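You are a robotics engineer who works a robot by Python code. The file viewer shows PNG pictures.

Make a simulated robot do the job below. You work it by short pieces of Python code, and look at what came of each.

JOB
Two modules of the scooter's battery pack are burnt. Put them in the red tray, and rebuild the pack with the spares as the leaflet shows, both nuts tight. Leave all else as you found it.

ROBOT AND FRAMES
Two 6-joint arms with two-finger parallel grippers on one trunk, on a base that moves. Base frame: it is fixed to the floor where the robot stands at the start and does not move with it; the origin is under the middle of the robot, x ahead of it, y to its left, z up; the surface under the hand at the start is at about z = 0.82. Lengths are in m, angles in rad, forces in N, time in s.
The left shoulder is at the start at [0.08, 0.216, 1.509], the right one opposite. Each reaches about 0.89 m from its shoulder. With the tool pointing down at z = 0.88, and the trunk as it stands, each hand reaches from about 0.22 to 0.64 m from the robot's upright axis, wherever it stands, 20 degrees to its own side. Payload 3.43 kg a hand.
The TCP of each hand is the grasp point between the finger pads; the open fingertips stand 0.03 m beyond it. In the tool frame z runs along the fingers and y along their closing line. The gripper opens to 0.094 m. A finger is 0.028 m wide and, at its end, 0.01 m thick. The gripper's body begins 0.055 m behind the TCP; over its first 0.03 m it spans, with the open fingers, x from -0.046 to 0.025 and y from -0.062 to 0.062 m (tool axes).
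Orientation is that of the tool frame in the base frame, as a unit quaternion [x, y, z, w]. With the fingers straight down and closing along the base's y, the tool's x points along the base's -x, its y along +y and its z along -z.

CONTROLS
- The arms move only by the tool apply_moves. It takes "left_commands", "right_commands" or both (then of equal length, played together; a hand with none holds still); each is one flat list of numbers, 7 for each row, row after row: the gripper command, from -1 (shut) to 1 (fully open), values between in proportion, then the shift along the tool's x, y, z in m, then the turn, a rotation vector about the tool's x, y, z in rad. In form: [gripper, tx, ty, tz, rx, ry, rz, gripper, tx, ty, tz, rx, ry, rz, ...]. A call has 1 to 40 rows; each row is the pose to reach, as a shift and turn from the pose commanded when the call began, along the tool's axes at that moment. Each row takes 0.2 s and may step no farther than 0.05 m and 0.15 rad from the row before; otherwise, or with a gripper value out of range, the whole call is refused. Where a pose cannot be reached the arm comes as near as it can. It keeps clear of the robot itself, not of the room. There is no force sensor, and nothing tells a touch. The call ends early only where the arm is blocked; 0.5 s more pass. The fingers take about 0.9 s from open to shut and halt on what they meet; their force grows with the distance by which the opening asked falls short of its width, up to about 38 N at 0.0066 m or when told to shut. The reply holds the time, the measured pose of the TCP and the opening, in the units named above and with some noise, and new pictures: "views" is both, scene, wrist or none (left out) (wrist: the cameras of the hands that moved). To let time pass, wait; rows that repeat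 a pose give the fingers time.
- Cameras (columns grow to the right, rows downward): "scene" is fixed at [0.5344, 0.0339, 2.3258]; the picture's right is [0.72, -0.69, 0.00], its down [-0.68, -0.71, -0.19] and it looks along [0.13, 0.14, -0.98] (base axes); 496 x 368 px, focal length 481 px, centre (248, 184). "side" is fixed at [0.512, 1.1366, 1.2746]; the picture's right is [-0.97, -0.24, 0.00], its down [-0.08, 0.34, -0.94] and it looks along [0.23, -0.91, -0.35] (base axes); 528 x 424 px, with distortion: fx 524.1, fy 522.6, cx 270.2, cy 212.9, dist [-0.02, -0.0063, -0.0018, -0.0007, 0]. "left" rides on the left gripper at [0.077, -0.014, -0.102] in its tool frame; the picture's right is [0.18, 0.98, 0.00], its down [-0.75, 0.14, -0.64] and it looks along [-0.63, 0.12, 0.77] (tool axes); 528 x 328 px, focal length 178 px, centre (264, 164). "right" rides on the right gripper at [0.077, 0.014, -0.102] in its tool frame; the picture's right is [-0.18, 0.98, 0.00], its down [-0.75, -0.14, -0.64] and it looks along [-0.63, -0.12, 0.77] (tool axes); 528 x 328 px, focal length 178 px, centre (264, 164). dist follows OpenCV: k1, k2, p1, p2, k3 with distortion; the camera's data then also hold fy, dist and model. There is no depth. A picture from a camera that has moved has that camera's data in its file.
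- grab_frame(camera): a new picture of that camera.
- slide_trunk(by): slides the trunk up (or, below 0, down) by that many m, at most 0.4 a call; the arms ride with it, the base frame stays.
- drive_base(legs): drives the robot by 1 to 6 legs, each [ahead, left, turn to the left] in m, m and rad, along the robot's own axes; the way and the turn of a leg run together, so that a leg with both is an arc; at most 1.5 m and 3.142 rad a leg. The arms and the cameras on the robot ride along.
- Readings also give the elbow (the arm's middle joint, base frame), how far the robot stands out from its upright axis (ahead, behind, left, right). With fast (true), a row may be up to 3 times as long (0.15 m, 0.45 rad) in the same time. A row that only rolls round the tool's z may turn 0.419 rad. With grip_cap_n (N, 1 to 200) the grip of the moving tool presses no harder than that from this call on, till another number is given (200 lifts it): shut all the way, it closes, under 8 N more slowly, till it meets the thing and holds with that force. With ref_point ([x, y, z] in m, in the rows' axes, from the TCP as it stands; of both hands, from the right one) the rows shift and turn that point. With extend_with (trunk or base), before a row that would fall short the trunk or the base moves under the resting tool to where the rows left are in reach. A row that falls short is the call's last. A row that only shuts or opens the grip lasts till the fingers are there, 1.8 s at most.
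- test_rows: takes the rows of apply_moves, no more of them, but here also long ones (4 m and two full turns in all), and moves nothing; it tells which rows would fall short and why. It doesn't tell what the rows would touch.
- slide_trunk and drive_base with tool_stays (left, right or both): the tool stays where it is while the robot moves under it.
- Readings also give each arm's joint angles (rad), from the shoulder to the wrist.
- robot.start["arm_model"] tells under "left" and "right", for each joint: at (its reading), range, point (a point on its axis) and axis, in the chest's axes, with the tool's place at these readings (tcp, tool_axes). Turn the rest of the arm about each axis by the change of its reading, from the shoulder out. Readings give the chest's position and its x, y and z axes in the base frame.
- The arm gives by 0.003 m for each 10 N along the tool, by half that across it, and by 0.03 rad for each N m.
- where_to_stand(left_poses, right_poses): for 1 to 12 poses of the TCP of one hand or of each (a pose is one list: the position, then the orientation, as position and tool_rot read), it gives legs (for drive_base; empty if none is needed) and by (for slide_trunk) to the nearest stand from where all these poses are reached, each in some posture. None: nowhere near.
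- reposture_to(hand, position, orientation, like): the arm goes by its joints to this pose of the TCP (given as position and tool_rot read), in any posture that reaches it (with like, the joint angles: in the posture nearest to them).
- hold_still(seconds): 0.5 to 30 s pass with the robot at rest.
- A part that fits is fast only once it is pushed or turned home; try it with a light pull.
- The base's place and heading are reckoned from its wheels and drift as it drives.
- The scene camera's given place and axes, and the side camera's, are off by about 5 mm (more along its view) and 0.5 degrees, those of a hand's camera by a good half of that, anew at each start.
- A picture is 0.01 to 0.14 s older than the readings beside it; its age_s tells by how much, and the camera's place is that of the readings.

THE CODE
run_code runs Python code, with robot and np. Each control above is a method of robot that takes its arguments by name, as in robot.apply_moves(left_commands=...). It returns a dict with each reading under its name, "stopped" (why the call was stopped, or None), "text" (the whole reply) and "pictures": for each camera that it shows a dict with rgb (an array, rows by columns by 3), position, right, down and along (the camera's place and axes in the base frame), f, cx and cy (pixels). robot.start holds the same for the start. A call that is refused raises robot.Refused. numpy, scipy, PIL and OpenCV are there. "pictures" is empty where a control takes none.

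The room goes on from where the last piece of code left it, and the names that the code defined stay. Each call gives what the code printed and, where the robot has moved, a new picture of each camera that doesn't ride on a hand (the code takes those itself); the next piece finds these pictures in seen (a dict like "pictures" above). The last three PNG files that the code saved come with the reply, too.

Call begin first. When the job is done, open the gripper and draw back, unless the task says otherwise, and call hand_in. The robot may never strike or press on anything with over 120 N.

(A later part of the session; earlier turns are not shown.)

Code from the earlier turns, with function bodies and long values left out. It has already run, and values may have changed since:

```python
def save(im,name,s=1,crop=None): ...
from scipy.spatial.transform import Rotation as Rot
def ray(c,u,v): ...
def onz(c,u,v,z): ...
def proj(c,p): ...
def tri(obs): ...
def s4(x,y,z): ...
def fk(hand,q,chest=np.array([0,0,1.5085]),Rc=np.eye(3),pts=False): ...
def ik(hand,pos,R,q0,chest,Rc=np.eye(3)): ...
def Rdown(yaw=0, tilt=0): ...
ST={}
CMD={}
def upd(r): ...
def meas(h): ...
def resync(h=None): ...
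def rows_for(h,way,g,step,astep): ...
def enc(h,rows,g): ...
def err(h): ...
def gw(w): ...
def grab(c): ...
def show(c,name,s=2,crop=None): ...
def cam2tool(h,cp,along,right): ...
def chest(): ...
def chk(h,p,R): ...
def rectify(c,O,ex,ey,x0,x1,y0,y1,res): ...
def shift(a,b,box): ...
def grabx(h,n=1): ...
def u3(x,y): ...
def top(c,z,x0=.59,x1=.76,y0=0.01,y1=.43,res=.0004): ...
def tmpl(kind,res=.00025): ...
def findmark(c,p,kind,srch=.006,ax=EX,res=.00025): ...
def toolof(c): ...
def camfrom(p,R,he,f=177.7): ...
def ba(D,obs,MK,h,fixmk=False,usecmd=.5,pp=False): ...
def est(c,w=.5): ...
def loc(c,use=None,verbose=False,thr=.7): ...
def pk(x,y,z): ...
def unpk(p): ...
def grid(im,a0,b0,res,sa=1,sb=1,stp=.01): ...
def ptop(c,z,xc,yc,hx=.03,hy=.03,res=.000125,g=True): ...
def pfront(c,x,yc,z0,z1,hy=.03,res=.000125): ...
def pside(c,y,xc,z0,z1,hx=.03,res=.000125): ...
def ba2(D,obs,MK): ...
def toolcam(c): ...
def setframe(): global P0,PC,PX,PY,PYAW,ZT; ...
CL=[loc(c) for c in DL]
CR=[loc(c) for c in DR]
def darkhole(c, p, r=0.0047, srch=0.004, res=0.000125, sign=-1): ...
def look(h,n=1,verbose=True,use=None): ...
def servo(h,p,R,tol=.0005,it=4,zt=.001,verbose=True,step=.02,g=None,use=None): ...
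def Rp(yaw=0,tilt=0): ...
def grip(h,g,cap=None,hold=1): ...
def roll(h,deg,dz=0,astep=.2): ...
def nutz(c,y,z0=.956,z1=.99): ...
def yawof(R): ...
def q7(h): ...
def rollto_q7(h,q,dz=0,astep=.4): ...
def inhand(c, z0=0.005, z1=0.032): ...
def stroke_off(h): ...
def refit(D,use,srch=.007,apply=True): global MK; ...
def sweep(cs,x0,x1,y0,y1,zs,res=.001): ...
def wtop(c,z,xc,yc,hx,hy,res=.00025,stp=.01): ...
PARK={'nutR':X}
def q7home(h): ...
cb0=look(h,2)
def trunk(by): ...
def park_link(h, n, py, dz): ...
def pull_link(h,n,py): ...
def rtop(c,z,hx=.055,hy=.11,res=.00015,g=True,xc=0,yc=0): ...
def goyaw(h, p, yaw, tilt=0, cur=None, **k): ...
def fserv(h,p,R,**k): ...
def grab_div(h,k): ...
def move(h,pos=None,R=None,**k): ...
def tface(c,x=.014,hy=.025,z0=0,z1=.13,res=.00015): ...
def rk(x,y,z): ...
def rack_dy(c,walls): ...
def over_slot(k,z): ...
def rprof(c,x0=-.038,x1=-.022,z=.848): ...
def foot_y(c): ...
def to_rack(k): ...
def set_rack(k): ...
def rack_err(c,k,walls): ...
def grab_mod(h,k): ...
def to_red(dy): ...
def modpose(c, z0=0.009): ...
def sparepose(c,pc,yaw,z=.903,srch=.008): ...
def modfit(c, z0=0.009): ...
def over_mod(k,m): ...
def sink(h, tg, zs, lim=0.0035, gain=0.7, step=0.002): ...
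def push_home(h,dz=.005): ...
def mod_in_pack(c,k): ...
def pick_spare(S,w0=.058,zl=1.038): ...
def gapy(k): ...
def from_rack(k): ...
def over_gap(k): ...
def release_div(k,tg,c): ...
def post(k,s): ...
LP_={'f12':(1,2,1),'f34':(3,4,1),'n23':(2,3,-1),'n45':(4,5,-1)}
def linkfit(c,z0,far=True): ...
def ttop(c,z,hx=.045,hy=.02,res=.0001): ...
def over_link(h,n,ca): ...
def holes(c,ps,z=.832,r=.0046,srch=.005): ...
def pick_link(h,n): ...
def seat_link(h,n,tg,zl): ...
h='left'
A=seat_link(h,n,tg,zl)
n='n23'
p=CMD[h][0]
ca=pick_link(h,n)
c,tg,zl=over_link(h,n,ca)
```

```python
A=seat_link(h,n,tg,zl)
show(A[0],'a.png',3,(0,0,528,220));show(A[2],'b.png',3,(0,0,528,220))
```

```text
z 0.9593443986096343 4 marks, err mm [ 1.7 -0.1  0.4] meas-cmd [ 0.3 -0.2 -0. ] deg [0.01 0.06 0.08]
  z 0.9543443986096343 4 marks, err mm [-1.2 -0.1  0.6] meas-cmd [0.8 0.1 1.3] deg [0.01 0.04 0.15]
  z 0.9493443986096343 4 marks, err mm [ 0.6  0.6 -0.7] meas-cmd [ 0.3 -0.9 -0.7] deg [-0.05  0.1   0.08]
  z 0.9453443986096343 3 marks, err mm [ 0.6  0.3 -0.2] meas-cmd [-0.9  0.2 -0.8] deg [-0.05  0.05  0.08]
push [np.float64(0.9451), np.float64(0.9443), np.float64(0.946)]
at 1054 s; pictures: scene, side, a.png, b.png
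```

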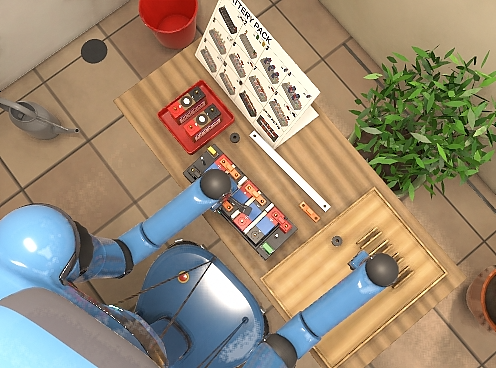

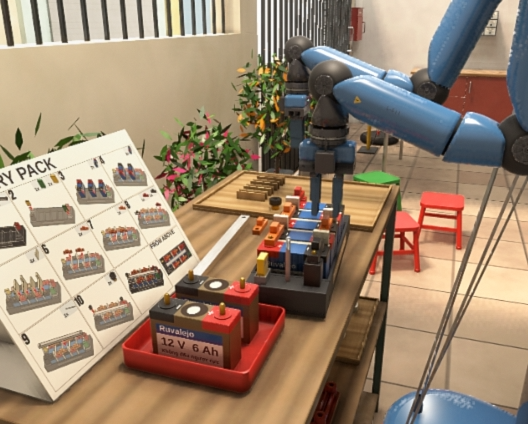

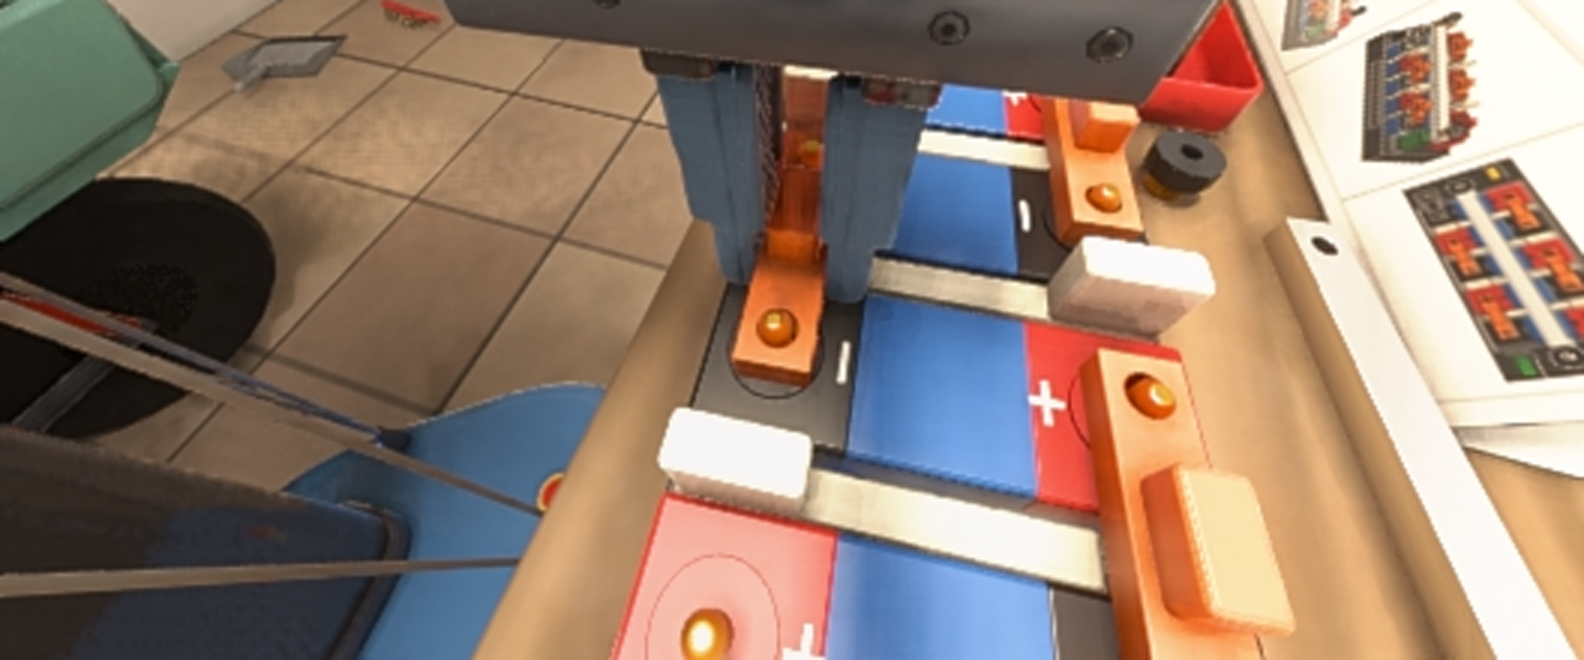

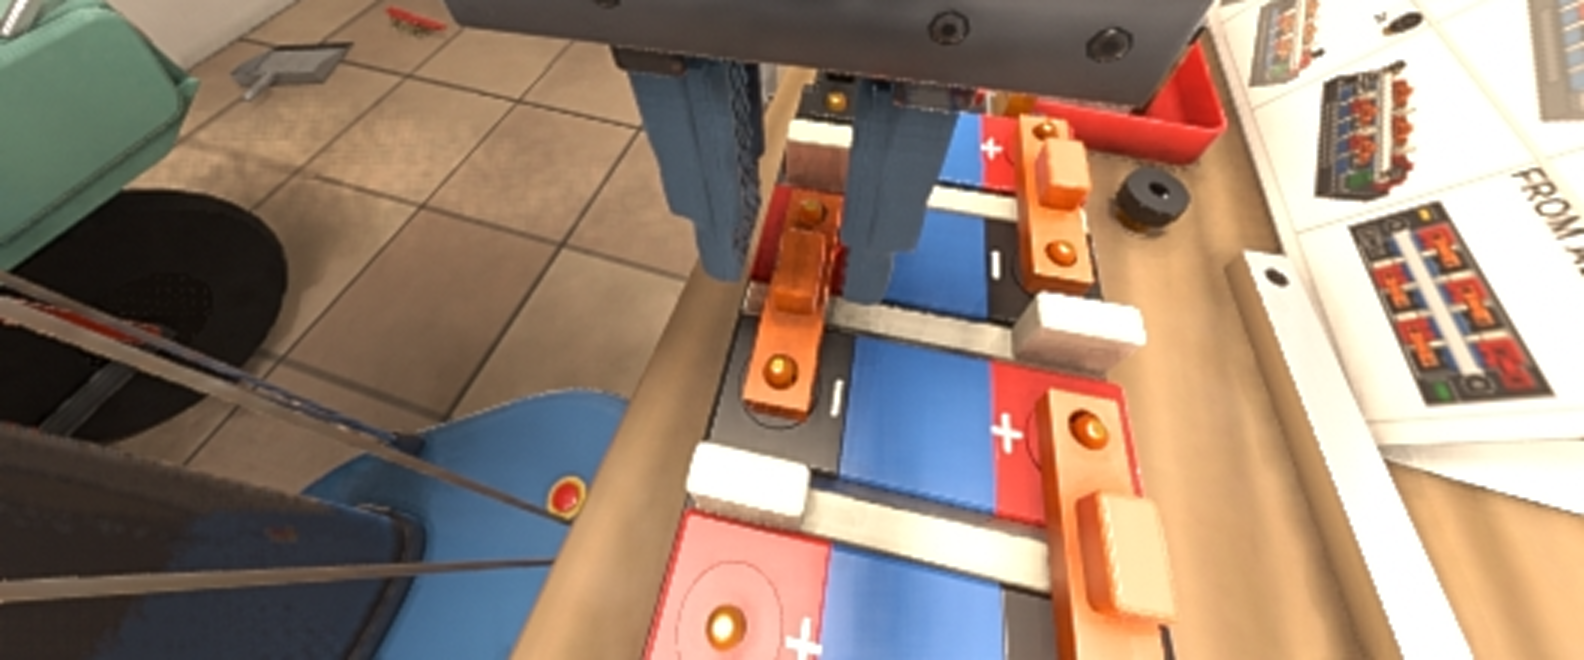

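```python
p=CMD[h][0];move(h,(p[0],p[1],.995),quiet=True)
move('left',(0.66,0.44,.995),quiet=True,step=.03)
h='right';n='n45'
print(ST['right_joint angles'],CMD[h][0])
goyaw(h,(0.803,0.05,.99),90,g=gw(.028),quiet=True)
c=look(h,2)
pt=PARK[n][0]
print(holes(c,[(pt[0],pt[1]-.028),(pt[0],pt[1]+.028)]))
show(c,'a.png',2)
```

```text
[0.075, 0.26, 0.0, 1.674, -0.002, -1.932, -0.079] [ 0.7602 -0.1617  1.0025]
loc [7, 9] res 0.27 tcp [0.8008 0.0506 0.9893] -cmd mm [-1.   0.4 -0.9] deg [-0.15 -0.14 -0.05]
holes [0.8023 0.0241 0.832 ] [0.8027 0.0798 0.832 ] [0.97, 0.98] L 55.6 yaw 89.6
(array([0.8025, 0.052 , 0.832 ]), np.float64(89.61374216947092), np.float32(0.9734772))
at 1059 s; pictures: scene, side, a.png
```

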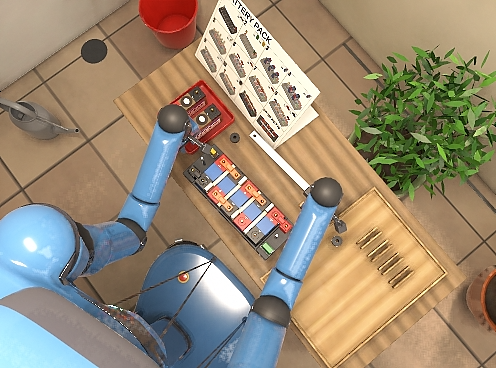

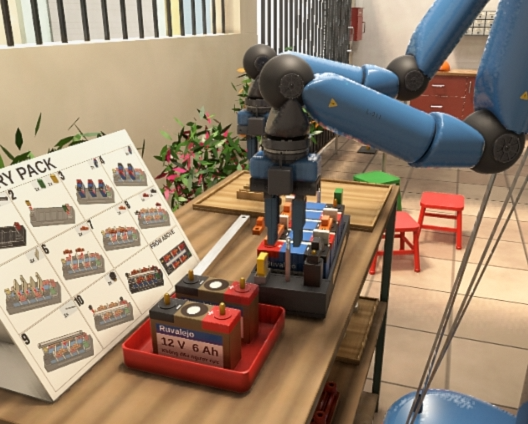

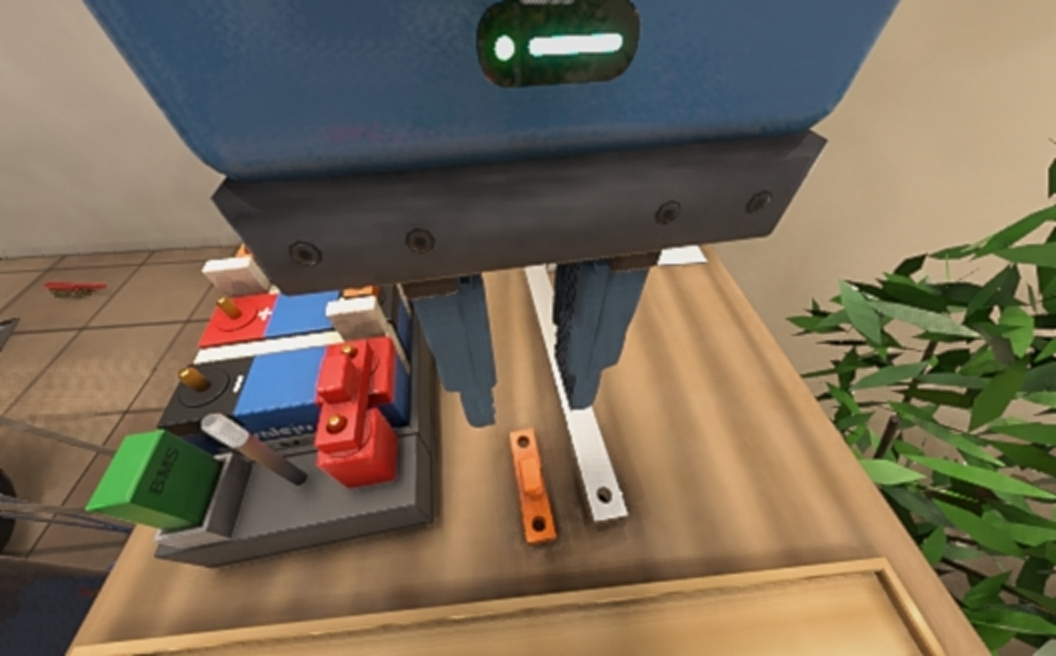

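```python
print('bar R hole',darkhole(c,np.array([.848,.031,.837]),r=.0048,srch=.006))
cbarR=c
ca=pick_link(h,n)
show(ca,'a.png',3,(0,0,528,220))
print('bar R hole',darkhole(ca,np.array([.848,.031,.837]),r=.0048,srch=.006))
c,tg,zl=over_link(h,n,ca)
show(c,'b.png',3,(0,0,528,220))
save(ttop(c,zl),'c.png',1)
```

```text
bar R hole (array([0.8484, 0.0314, 0.837 ]), np.float32(0.97724473))
hole [25.5  4.6 66.5] 0.96 (array([-0.0026,  0.0045,  0.0671]), 0.96, 0.98)
hole [28.4  0.3 44.9] 0.97 (array([0.0001, 0.0002, 0.0457]), 0.97, 0.96)
hole [29.2 -1.5 19.2] 0.97 (array([ 0.0013, -0.0015,  0.0191]), 0.97, 0.89)
open (array([0.0276, 0.0012, 0.018 ]), np.float32(0.9637725)) (array([-0.0007,  0.001 ,  0.0189]), 0.97, 0.87) [0.8042 0.0507 0.85  ]
w 0.0168
bar R hole (array([0.8486, 0.0306, 0.837 ]), np.float32(0.98606855))
held [0.028  0.0009 0.018 ] 0.71714926
off [-0.0004  0.0008  0.    ] zl 0.017967896949315665
  servo 3 marks, err mm [ 1.4  2.3 -2.7] deg [-0.14 -0.06  0.03]
  servo 3 marks, err mm [0.8 1.5 0.1] deg [-0.13 -0.08  0.04]
  servo 3 marks, err mm [ 0.1 -0.6 -0.5] deg [-0.13 -0.08  0.05]
  servo 3 marks, err mm [-0.5  0.3  0. ] deg [-0.15 -0.09  0.09]
  servo 3 marks, err mm [-0.6  0.3  0.2] deg [-0.14 -0.08  0.09]
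  servo 3 marks, err mm [ 0.3 -0.3 -0.3] deg [-0.18 -0.06  0.04]
at 1077 s; pictures: scene, side, a.png, b.png, c.png
```

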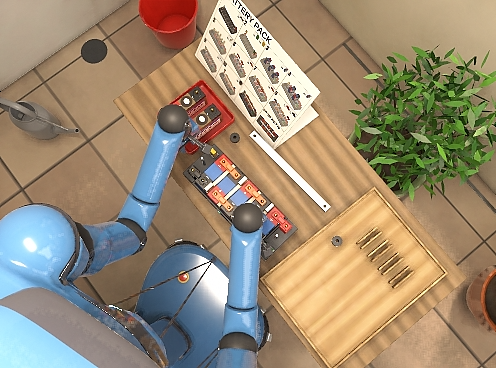

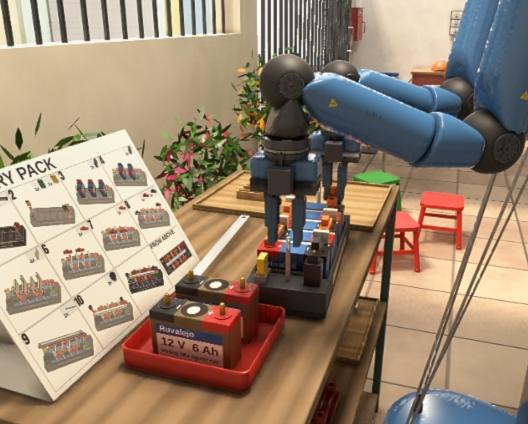

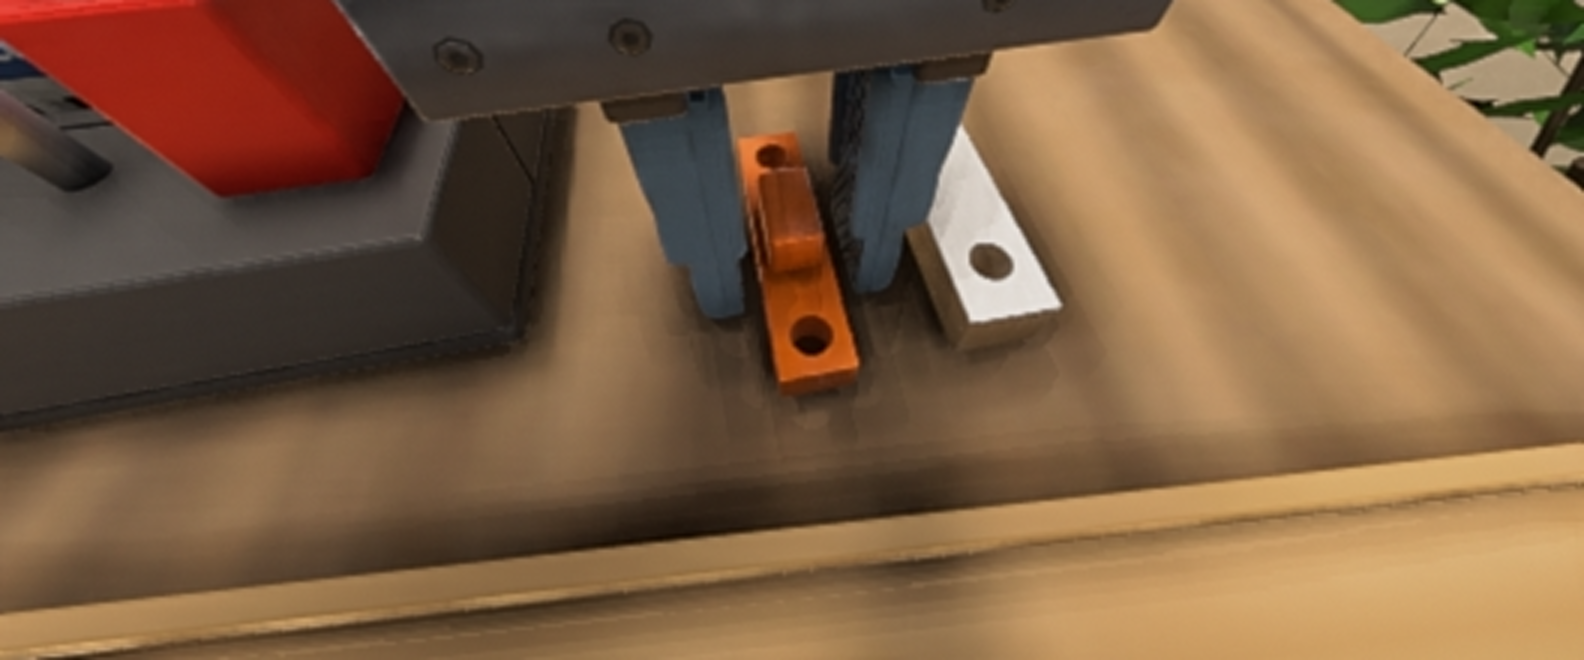

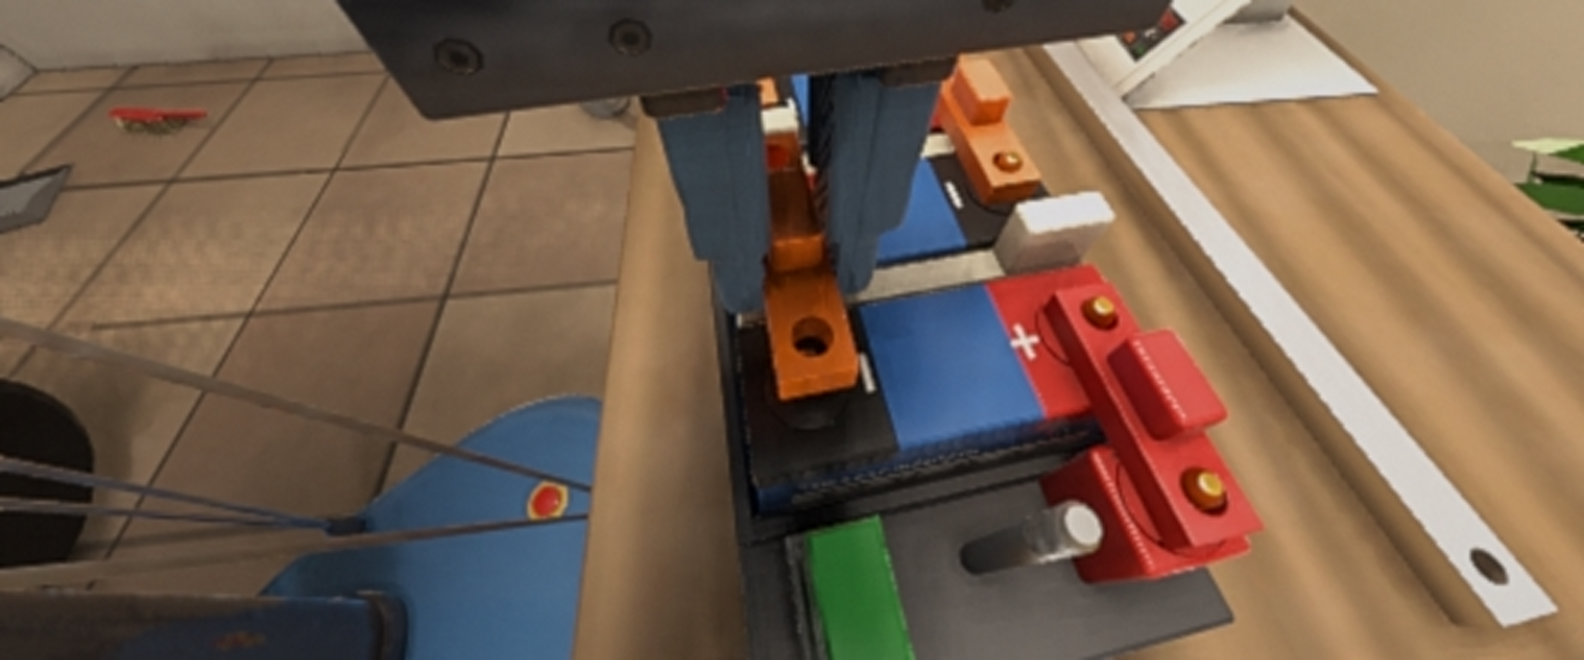

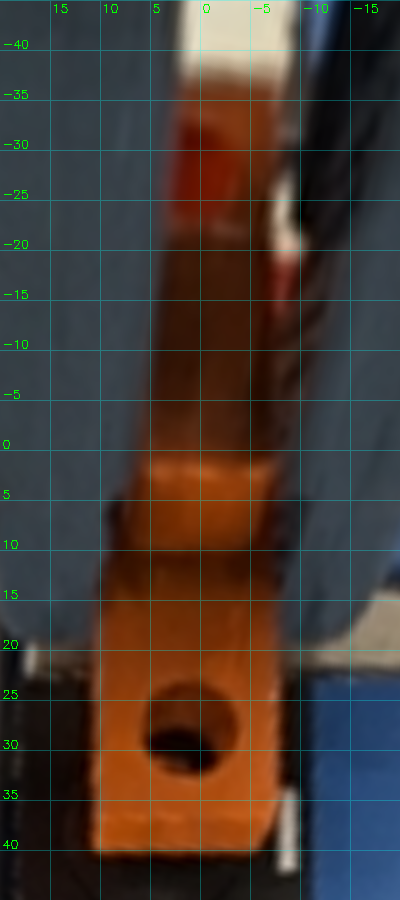

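```python
zl=.0186
A=seat_link(h,n,tg,zl)
show(A[0],'a.png',3,(0,0,528,220));show(A[2],'b.png',3,(0,0,528,220))
```

```text
z 0.9586 3 marks, err mm [-0.2  0.4 -0.4] meas-cmd [ 1.1  1.4 -2.4] deg [-0.17 -0.08  0.03]
  z 0.9536 2 marks, err mm [ 0.5 -0.1  0. ] meas-cmd [-0.2  1.9 -2. ] deg [-0.08 -0.09  0.11]
  z 0.9486 2 marks, err mm [ 0.5 -0.2 -0.1] meas-cmd [ 1.   1.3 -1. ] deg [-0.15 -0.05  0.08]
  z 0.9446 3 marks, err mm [-0.3 -0.3  0.7] meas-cmd [-0.   1.1 -0.6] deg [-0.12 -0.1   0.01]
push [np.float64(0.9453), np.float64(0.9426), np.float64(0.9463)]
at 1086 s; pictures: scene, side, a.png, b.png
```

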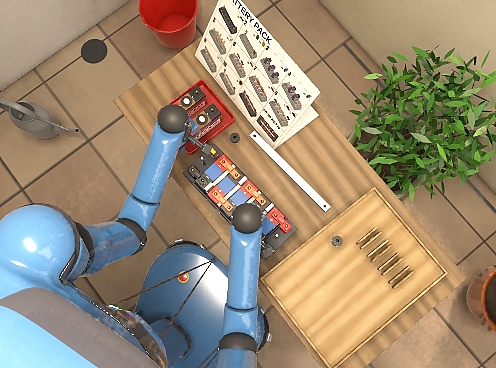

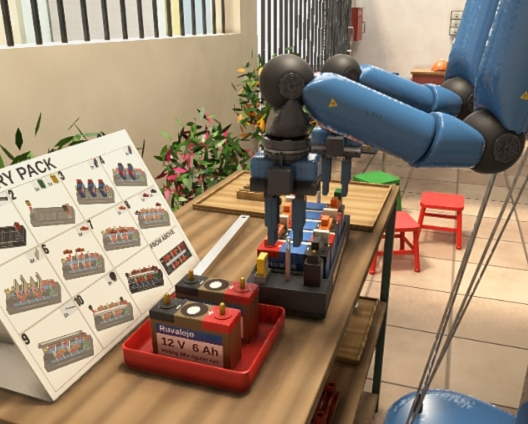

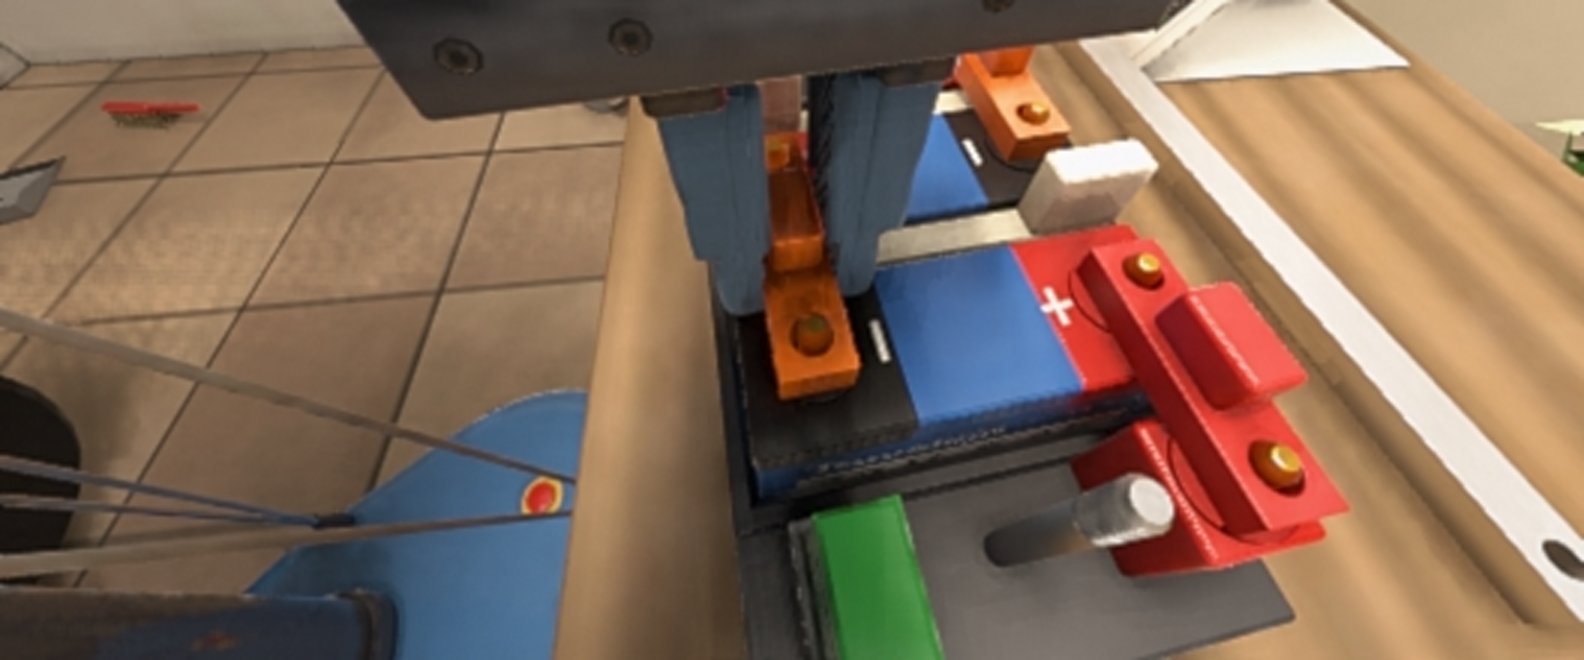

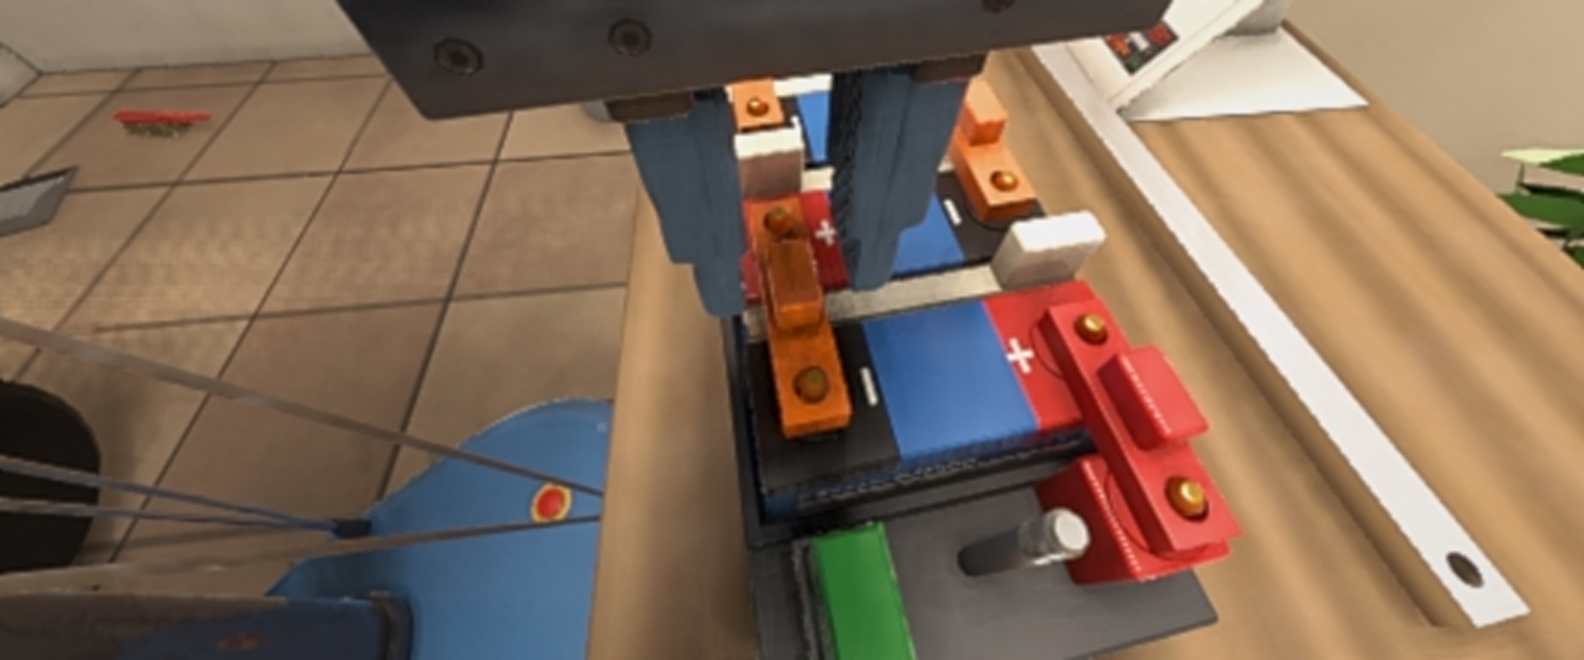

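```python
print(LP_)
p=CMD[h][0];move(h,(p[0],p[1],1.0),quiet=True)
goyaw(h,pk(-.03,-.06,1.0),0,g=gw(.09),quiet=True)
c1=look(h,3)
show(c1,'a.png',2)
move(h,pk(-.03,.03,1.0),quiet=True)
c2=look(h,3)
show(c2,'b.png',2)
```

```text
{'f12': (1, 2, 1), 'f34': (3, 4, 1), 'n23': (2, 3, -1), 'n45': (4, 5, -1)}
loc [0, 4, 5, 6, 8] res 0.41 tcp [0.6365 0.1674 0.9972] -cmd mm [ 0.1  1.7 -2.8] deg [-0.11 -0.03 -0.23]
loc [1, 2, 4, 7] res 0.2 tcp [0.6363 0.2557 0.9987] -cmd mm [-0.7 -0.1 -1. ] deg [-0.18 -0.06 -0.09]
at 1091 s; pictures: scene, side, a.png, b.png
```

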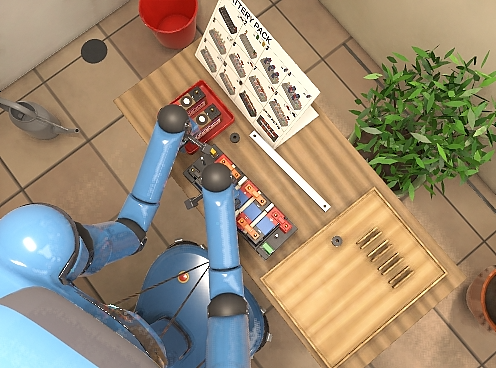

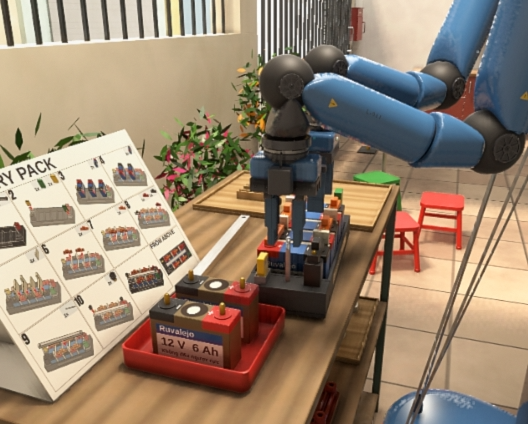

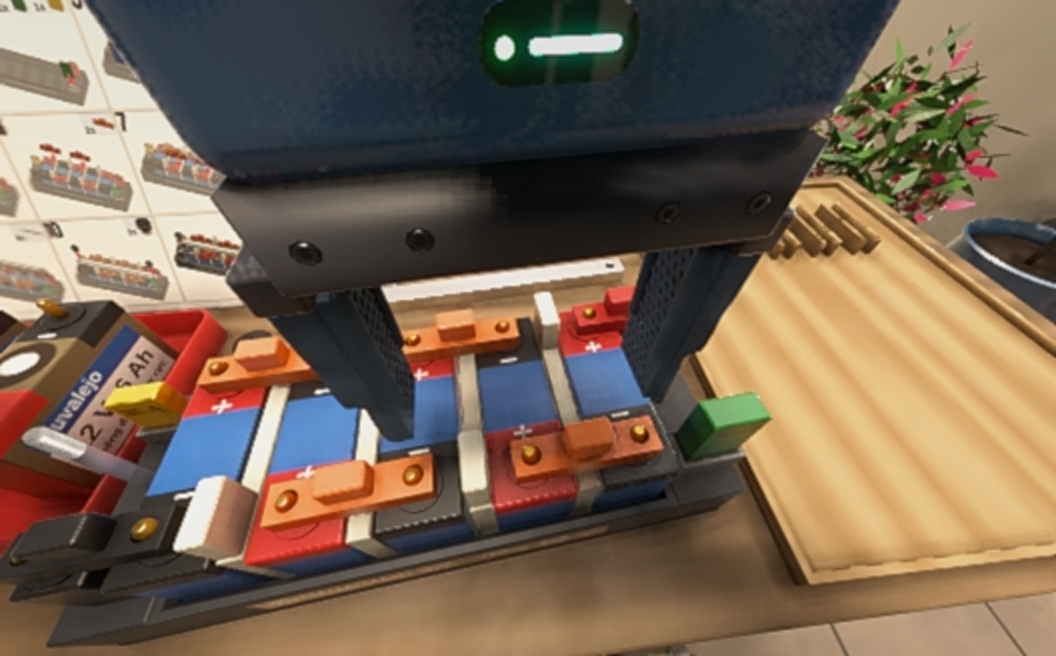

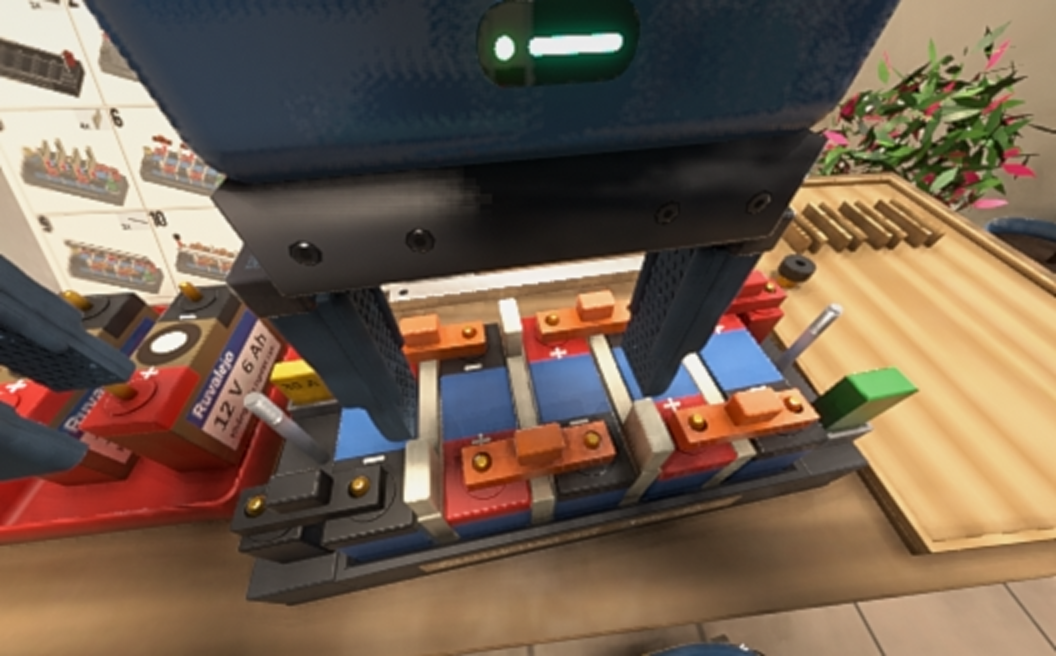

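```python
a=ptop(c1,.926,0,0,hx=.07,hy=.18,res=.00025)
b=ptop(c2,.926,0,0,hx=.07,hy=.18,res=.00025)
save(np.vstack([a,b]),'a.png',1)
print(type(CL),type(CR))
for nm,C in (('CL',CL),('CR',CR)):
    if isinstance(C,dict): print(nm,list(C.keys()))
```

```text
<class 'list'> <class 'list'>
at 1091 s; pictures: a.png
```

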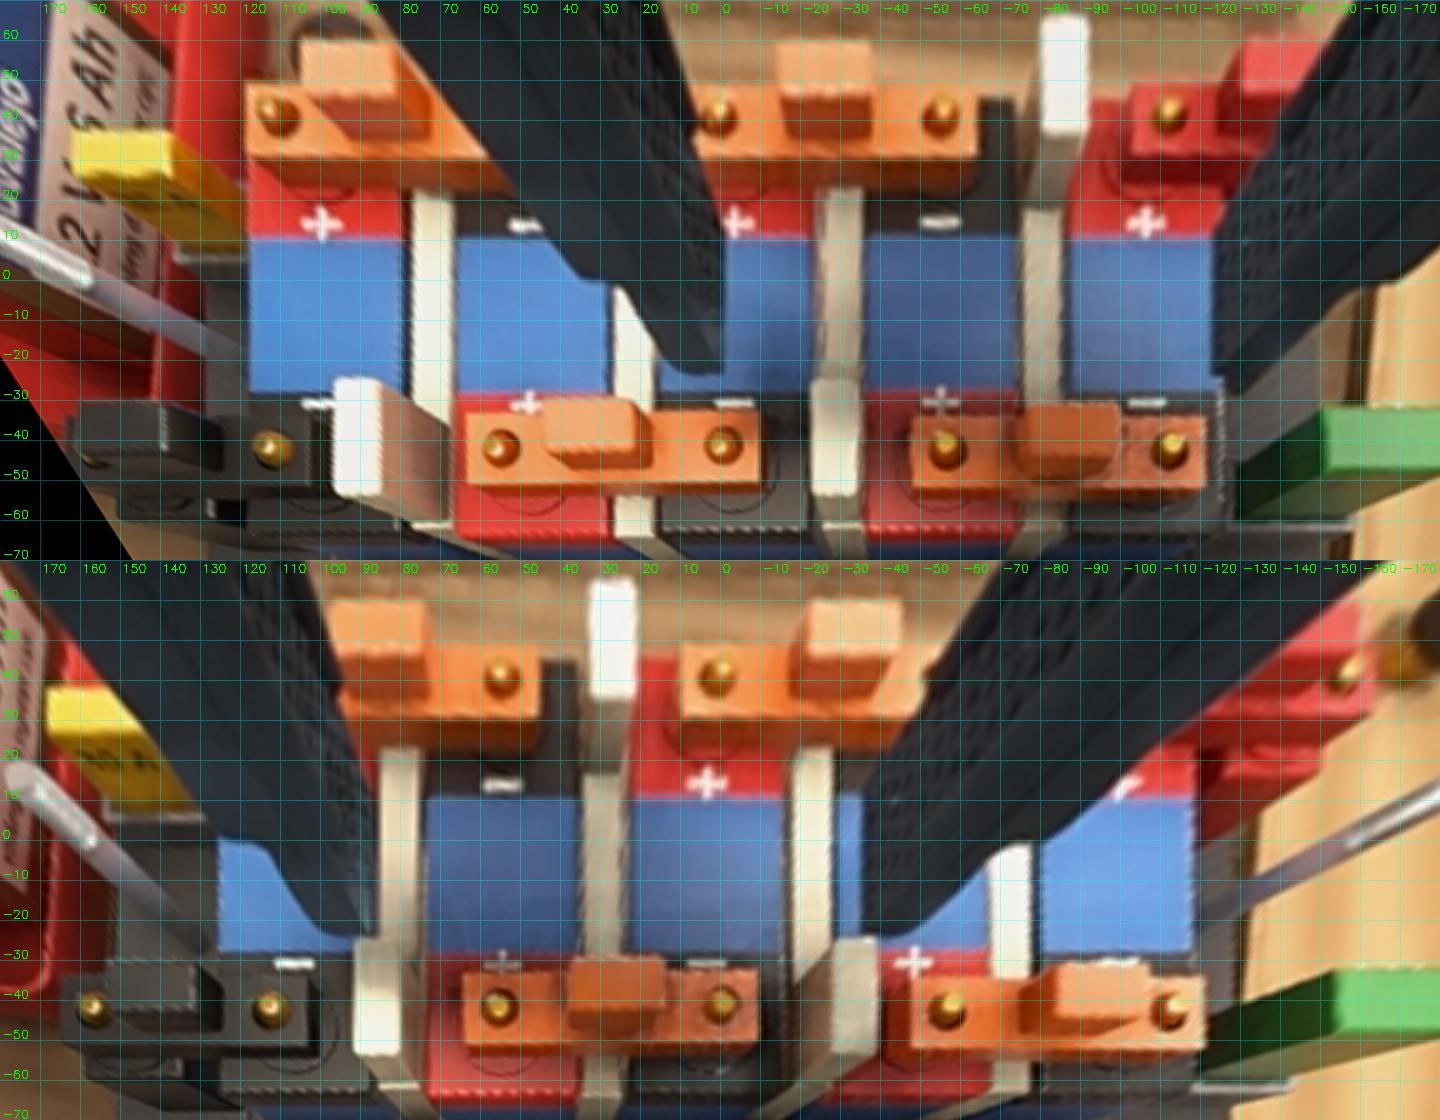

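```python
move('right',(0.74,-0.14,1.0),quiet=True,step=.03,g=gw(.042))
for nm in ('cb0','cb1','cb4'):
    C=globals()[nm];print(nm,unpk(C['p']),C['n'],np.degrees(Rot.from_matrix(C['R']@Rp(90).T).as_rotvec()),C['w'])
```

```text
cb0 [0.0003 0.0003 0.9437] 2 [ 0.0955  0.1587 -0.0519] 0.0215
cb1 [0.0005 0.0007 0.9546] 1 [ 0.1022  0.0878 -0.0818] 0.0215
cb4 [ 0.1832 -0.0353  0.8517] 0 [ 0.1608  0.0556 -0.0587] 0.0215
at 1094 s; pictures: scene, side
```

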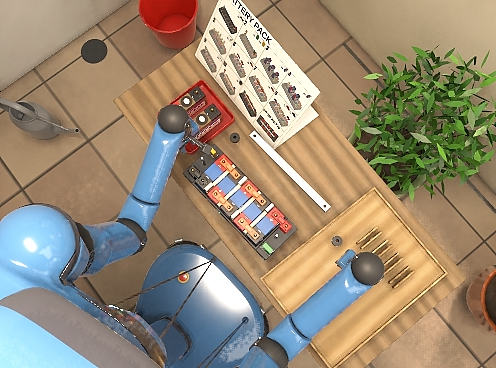

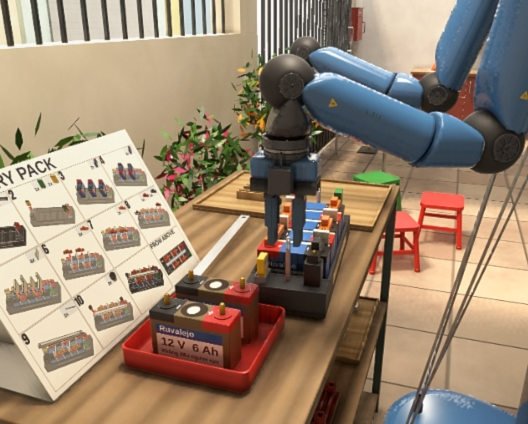

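```python
h='left'
move(h,(0.76,0.31,.99),Rp(90),g=gw(.032),quiet=True,step=.03)
c=look(h,3)
print(darkhole(c,np.array([.851,.347,.837]),r=.0048,srch=.006))
show(c,'a.png',2)
move(h,(0.78,0.19,.99),quiet=True,step=.03)
c=look(h,3)
print(darkhole(c,np.array([.851,.347,.837]),r=.0048,srch=.006))
show(c,'b.png',2)
show(cb0,'c.png',2)
```

```text
loc [1, 2, 3, 4, 5] res 0.11 tcp [0.7598 0.3092 0.988 ] -cmd mm [-0.3 -0.9 -1.9] deg [0.09 0.09 0.19]
(array([0.8511, 0.3469, 0.837 ]), np.float32(0.9908978))
loc [3, 5, 7, 9] res 0.4 tcp [0.7784 0.1905 0.9898] -cmd mm [-1.7  0.5 -0.3] deg [0.14 0.06 0.16]
(array([0.8468, 0.341 , 0.837 ]), np.float32(0.43564546))
at 1097 s; pictures: scene, side, a.png, b.png, c.png
```

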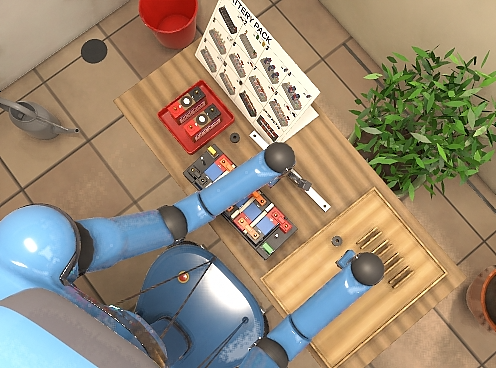

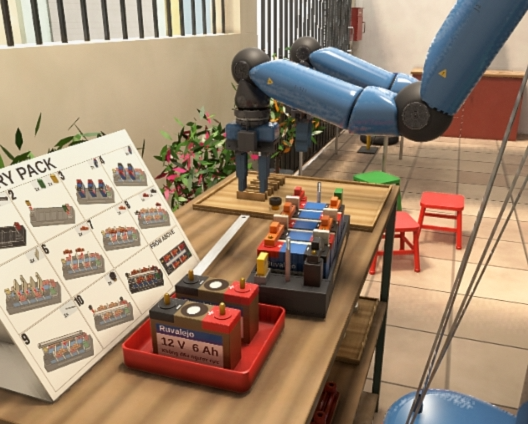

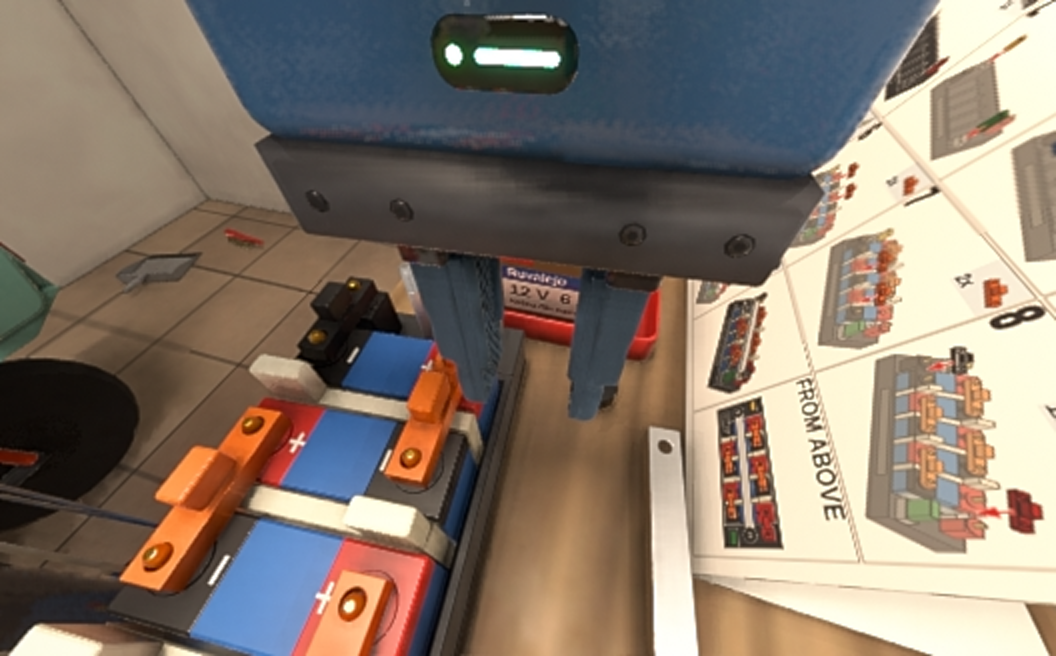

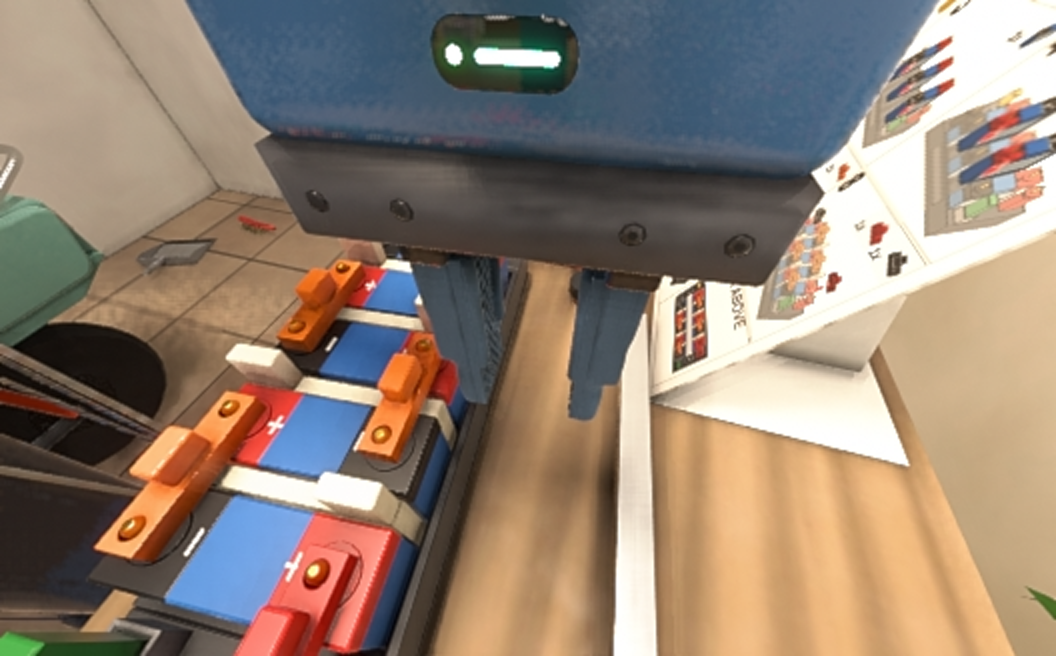

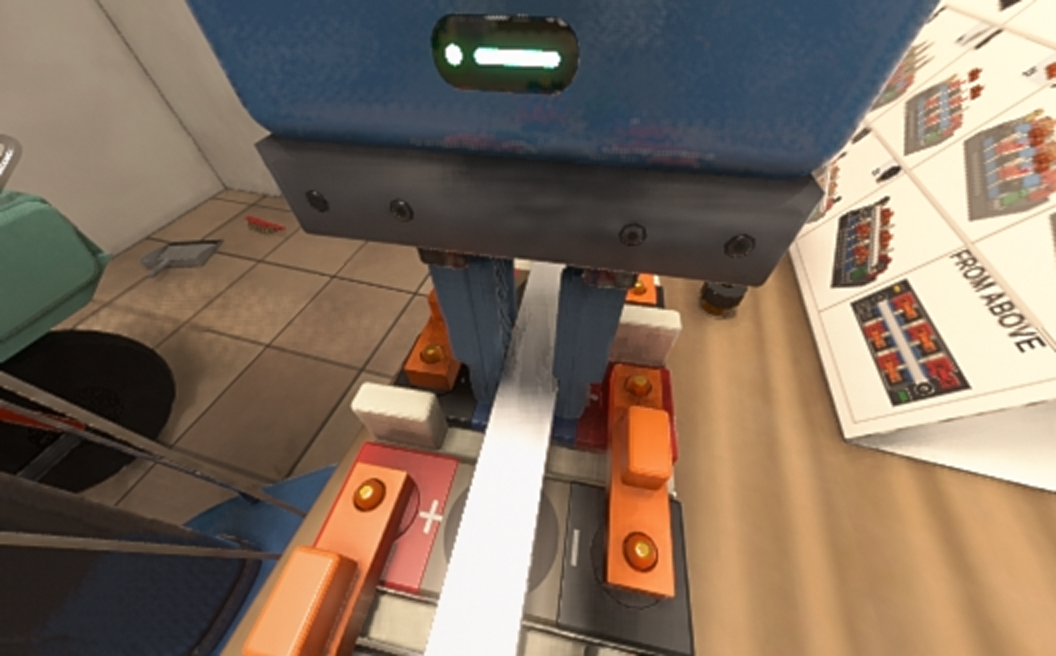

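```python
move(h,(0.82,0.189,.97),quiet=True)
trunk(-.03)
print(CMD['right'][0],CMD['left'][0])
move(h,(0.8498,0.189,.92),Rp(90),quiet=True,step=.02)
c=look(h,2)
move(h,(0.8498,0.189,.88),quiet=True,step=.01)
c=look(h,2)
show(c,'a.png',2)
save(ttop(c,c['p'][2]-.837,hx=.09,hy=.03,res=.0002),'b.png',1)
```

```text
trunk [0.2425, 0.0889, 1.4408] None
[ 0.7392 -0.1379  0.9712] [0.8209 0.1907 0.9414]
loc [5, 7] res 0.06 tcp [0.8489 0.1876 0.9208] -cmd mm [ 0.3 -1.1  0.8] deg [-0.05  0.07  0.11]
loc [] res None tcp [0.851  0.1885 0.8793] -cmd mm [ 0.7 -1.  -0.3] deg [-0.07  0.06  0.07]
at 1102 s; pictures: scene, side, a.png, b.png
```

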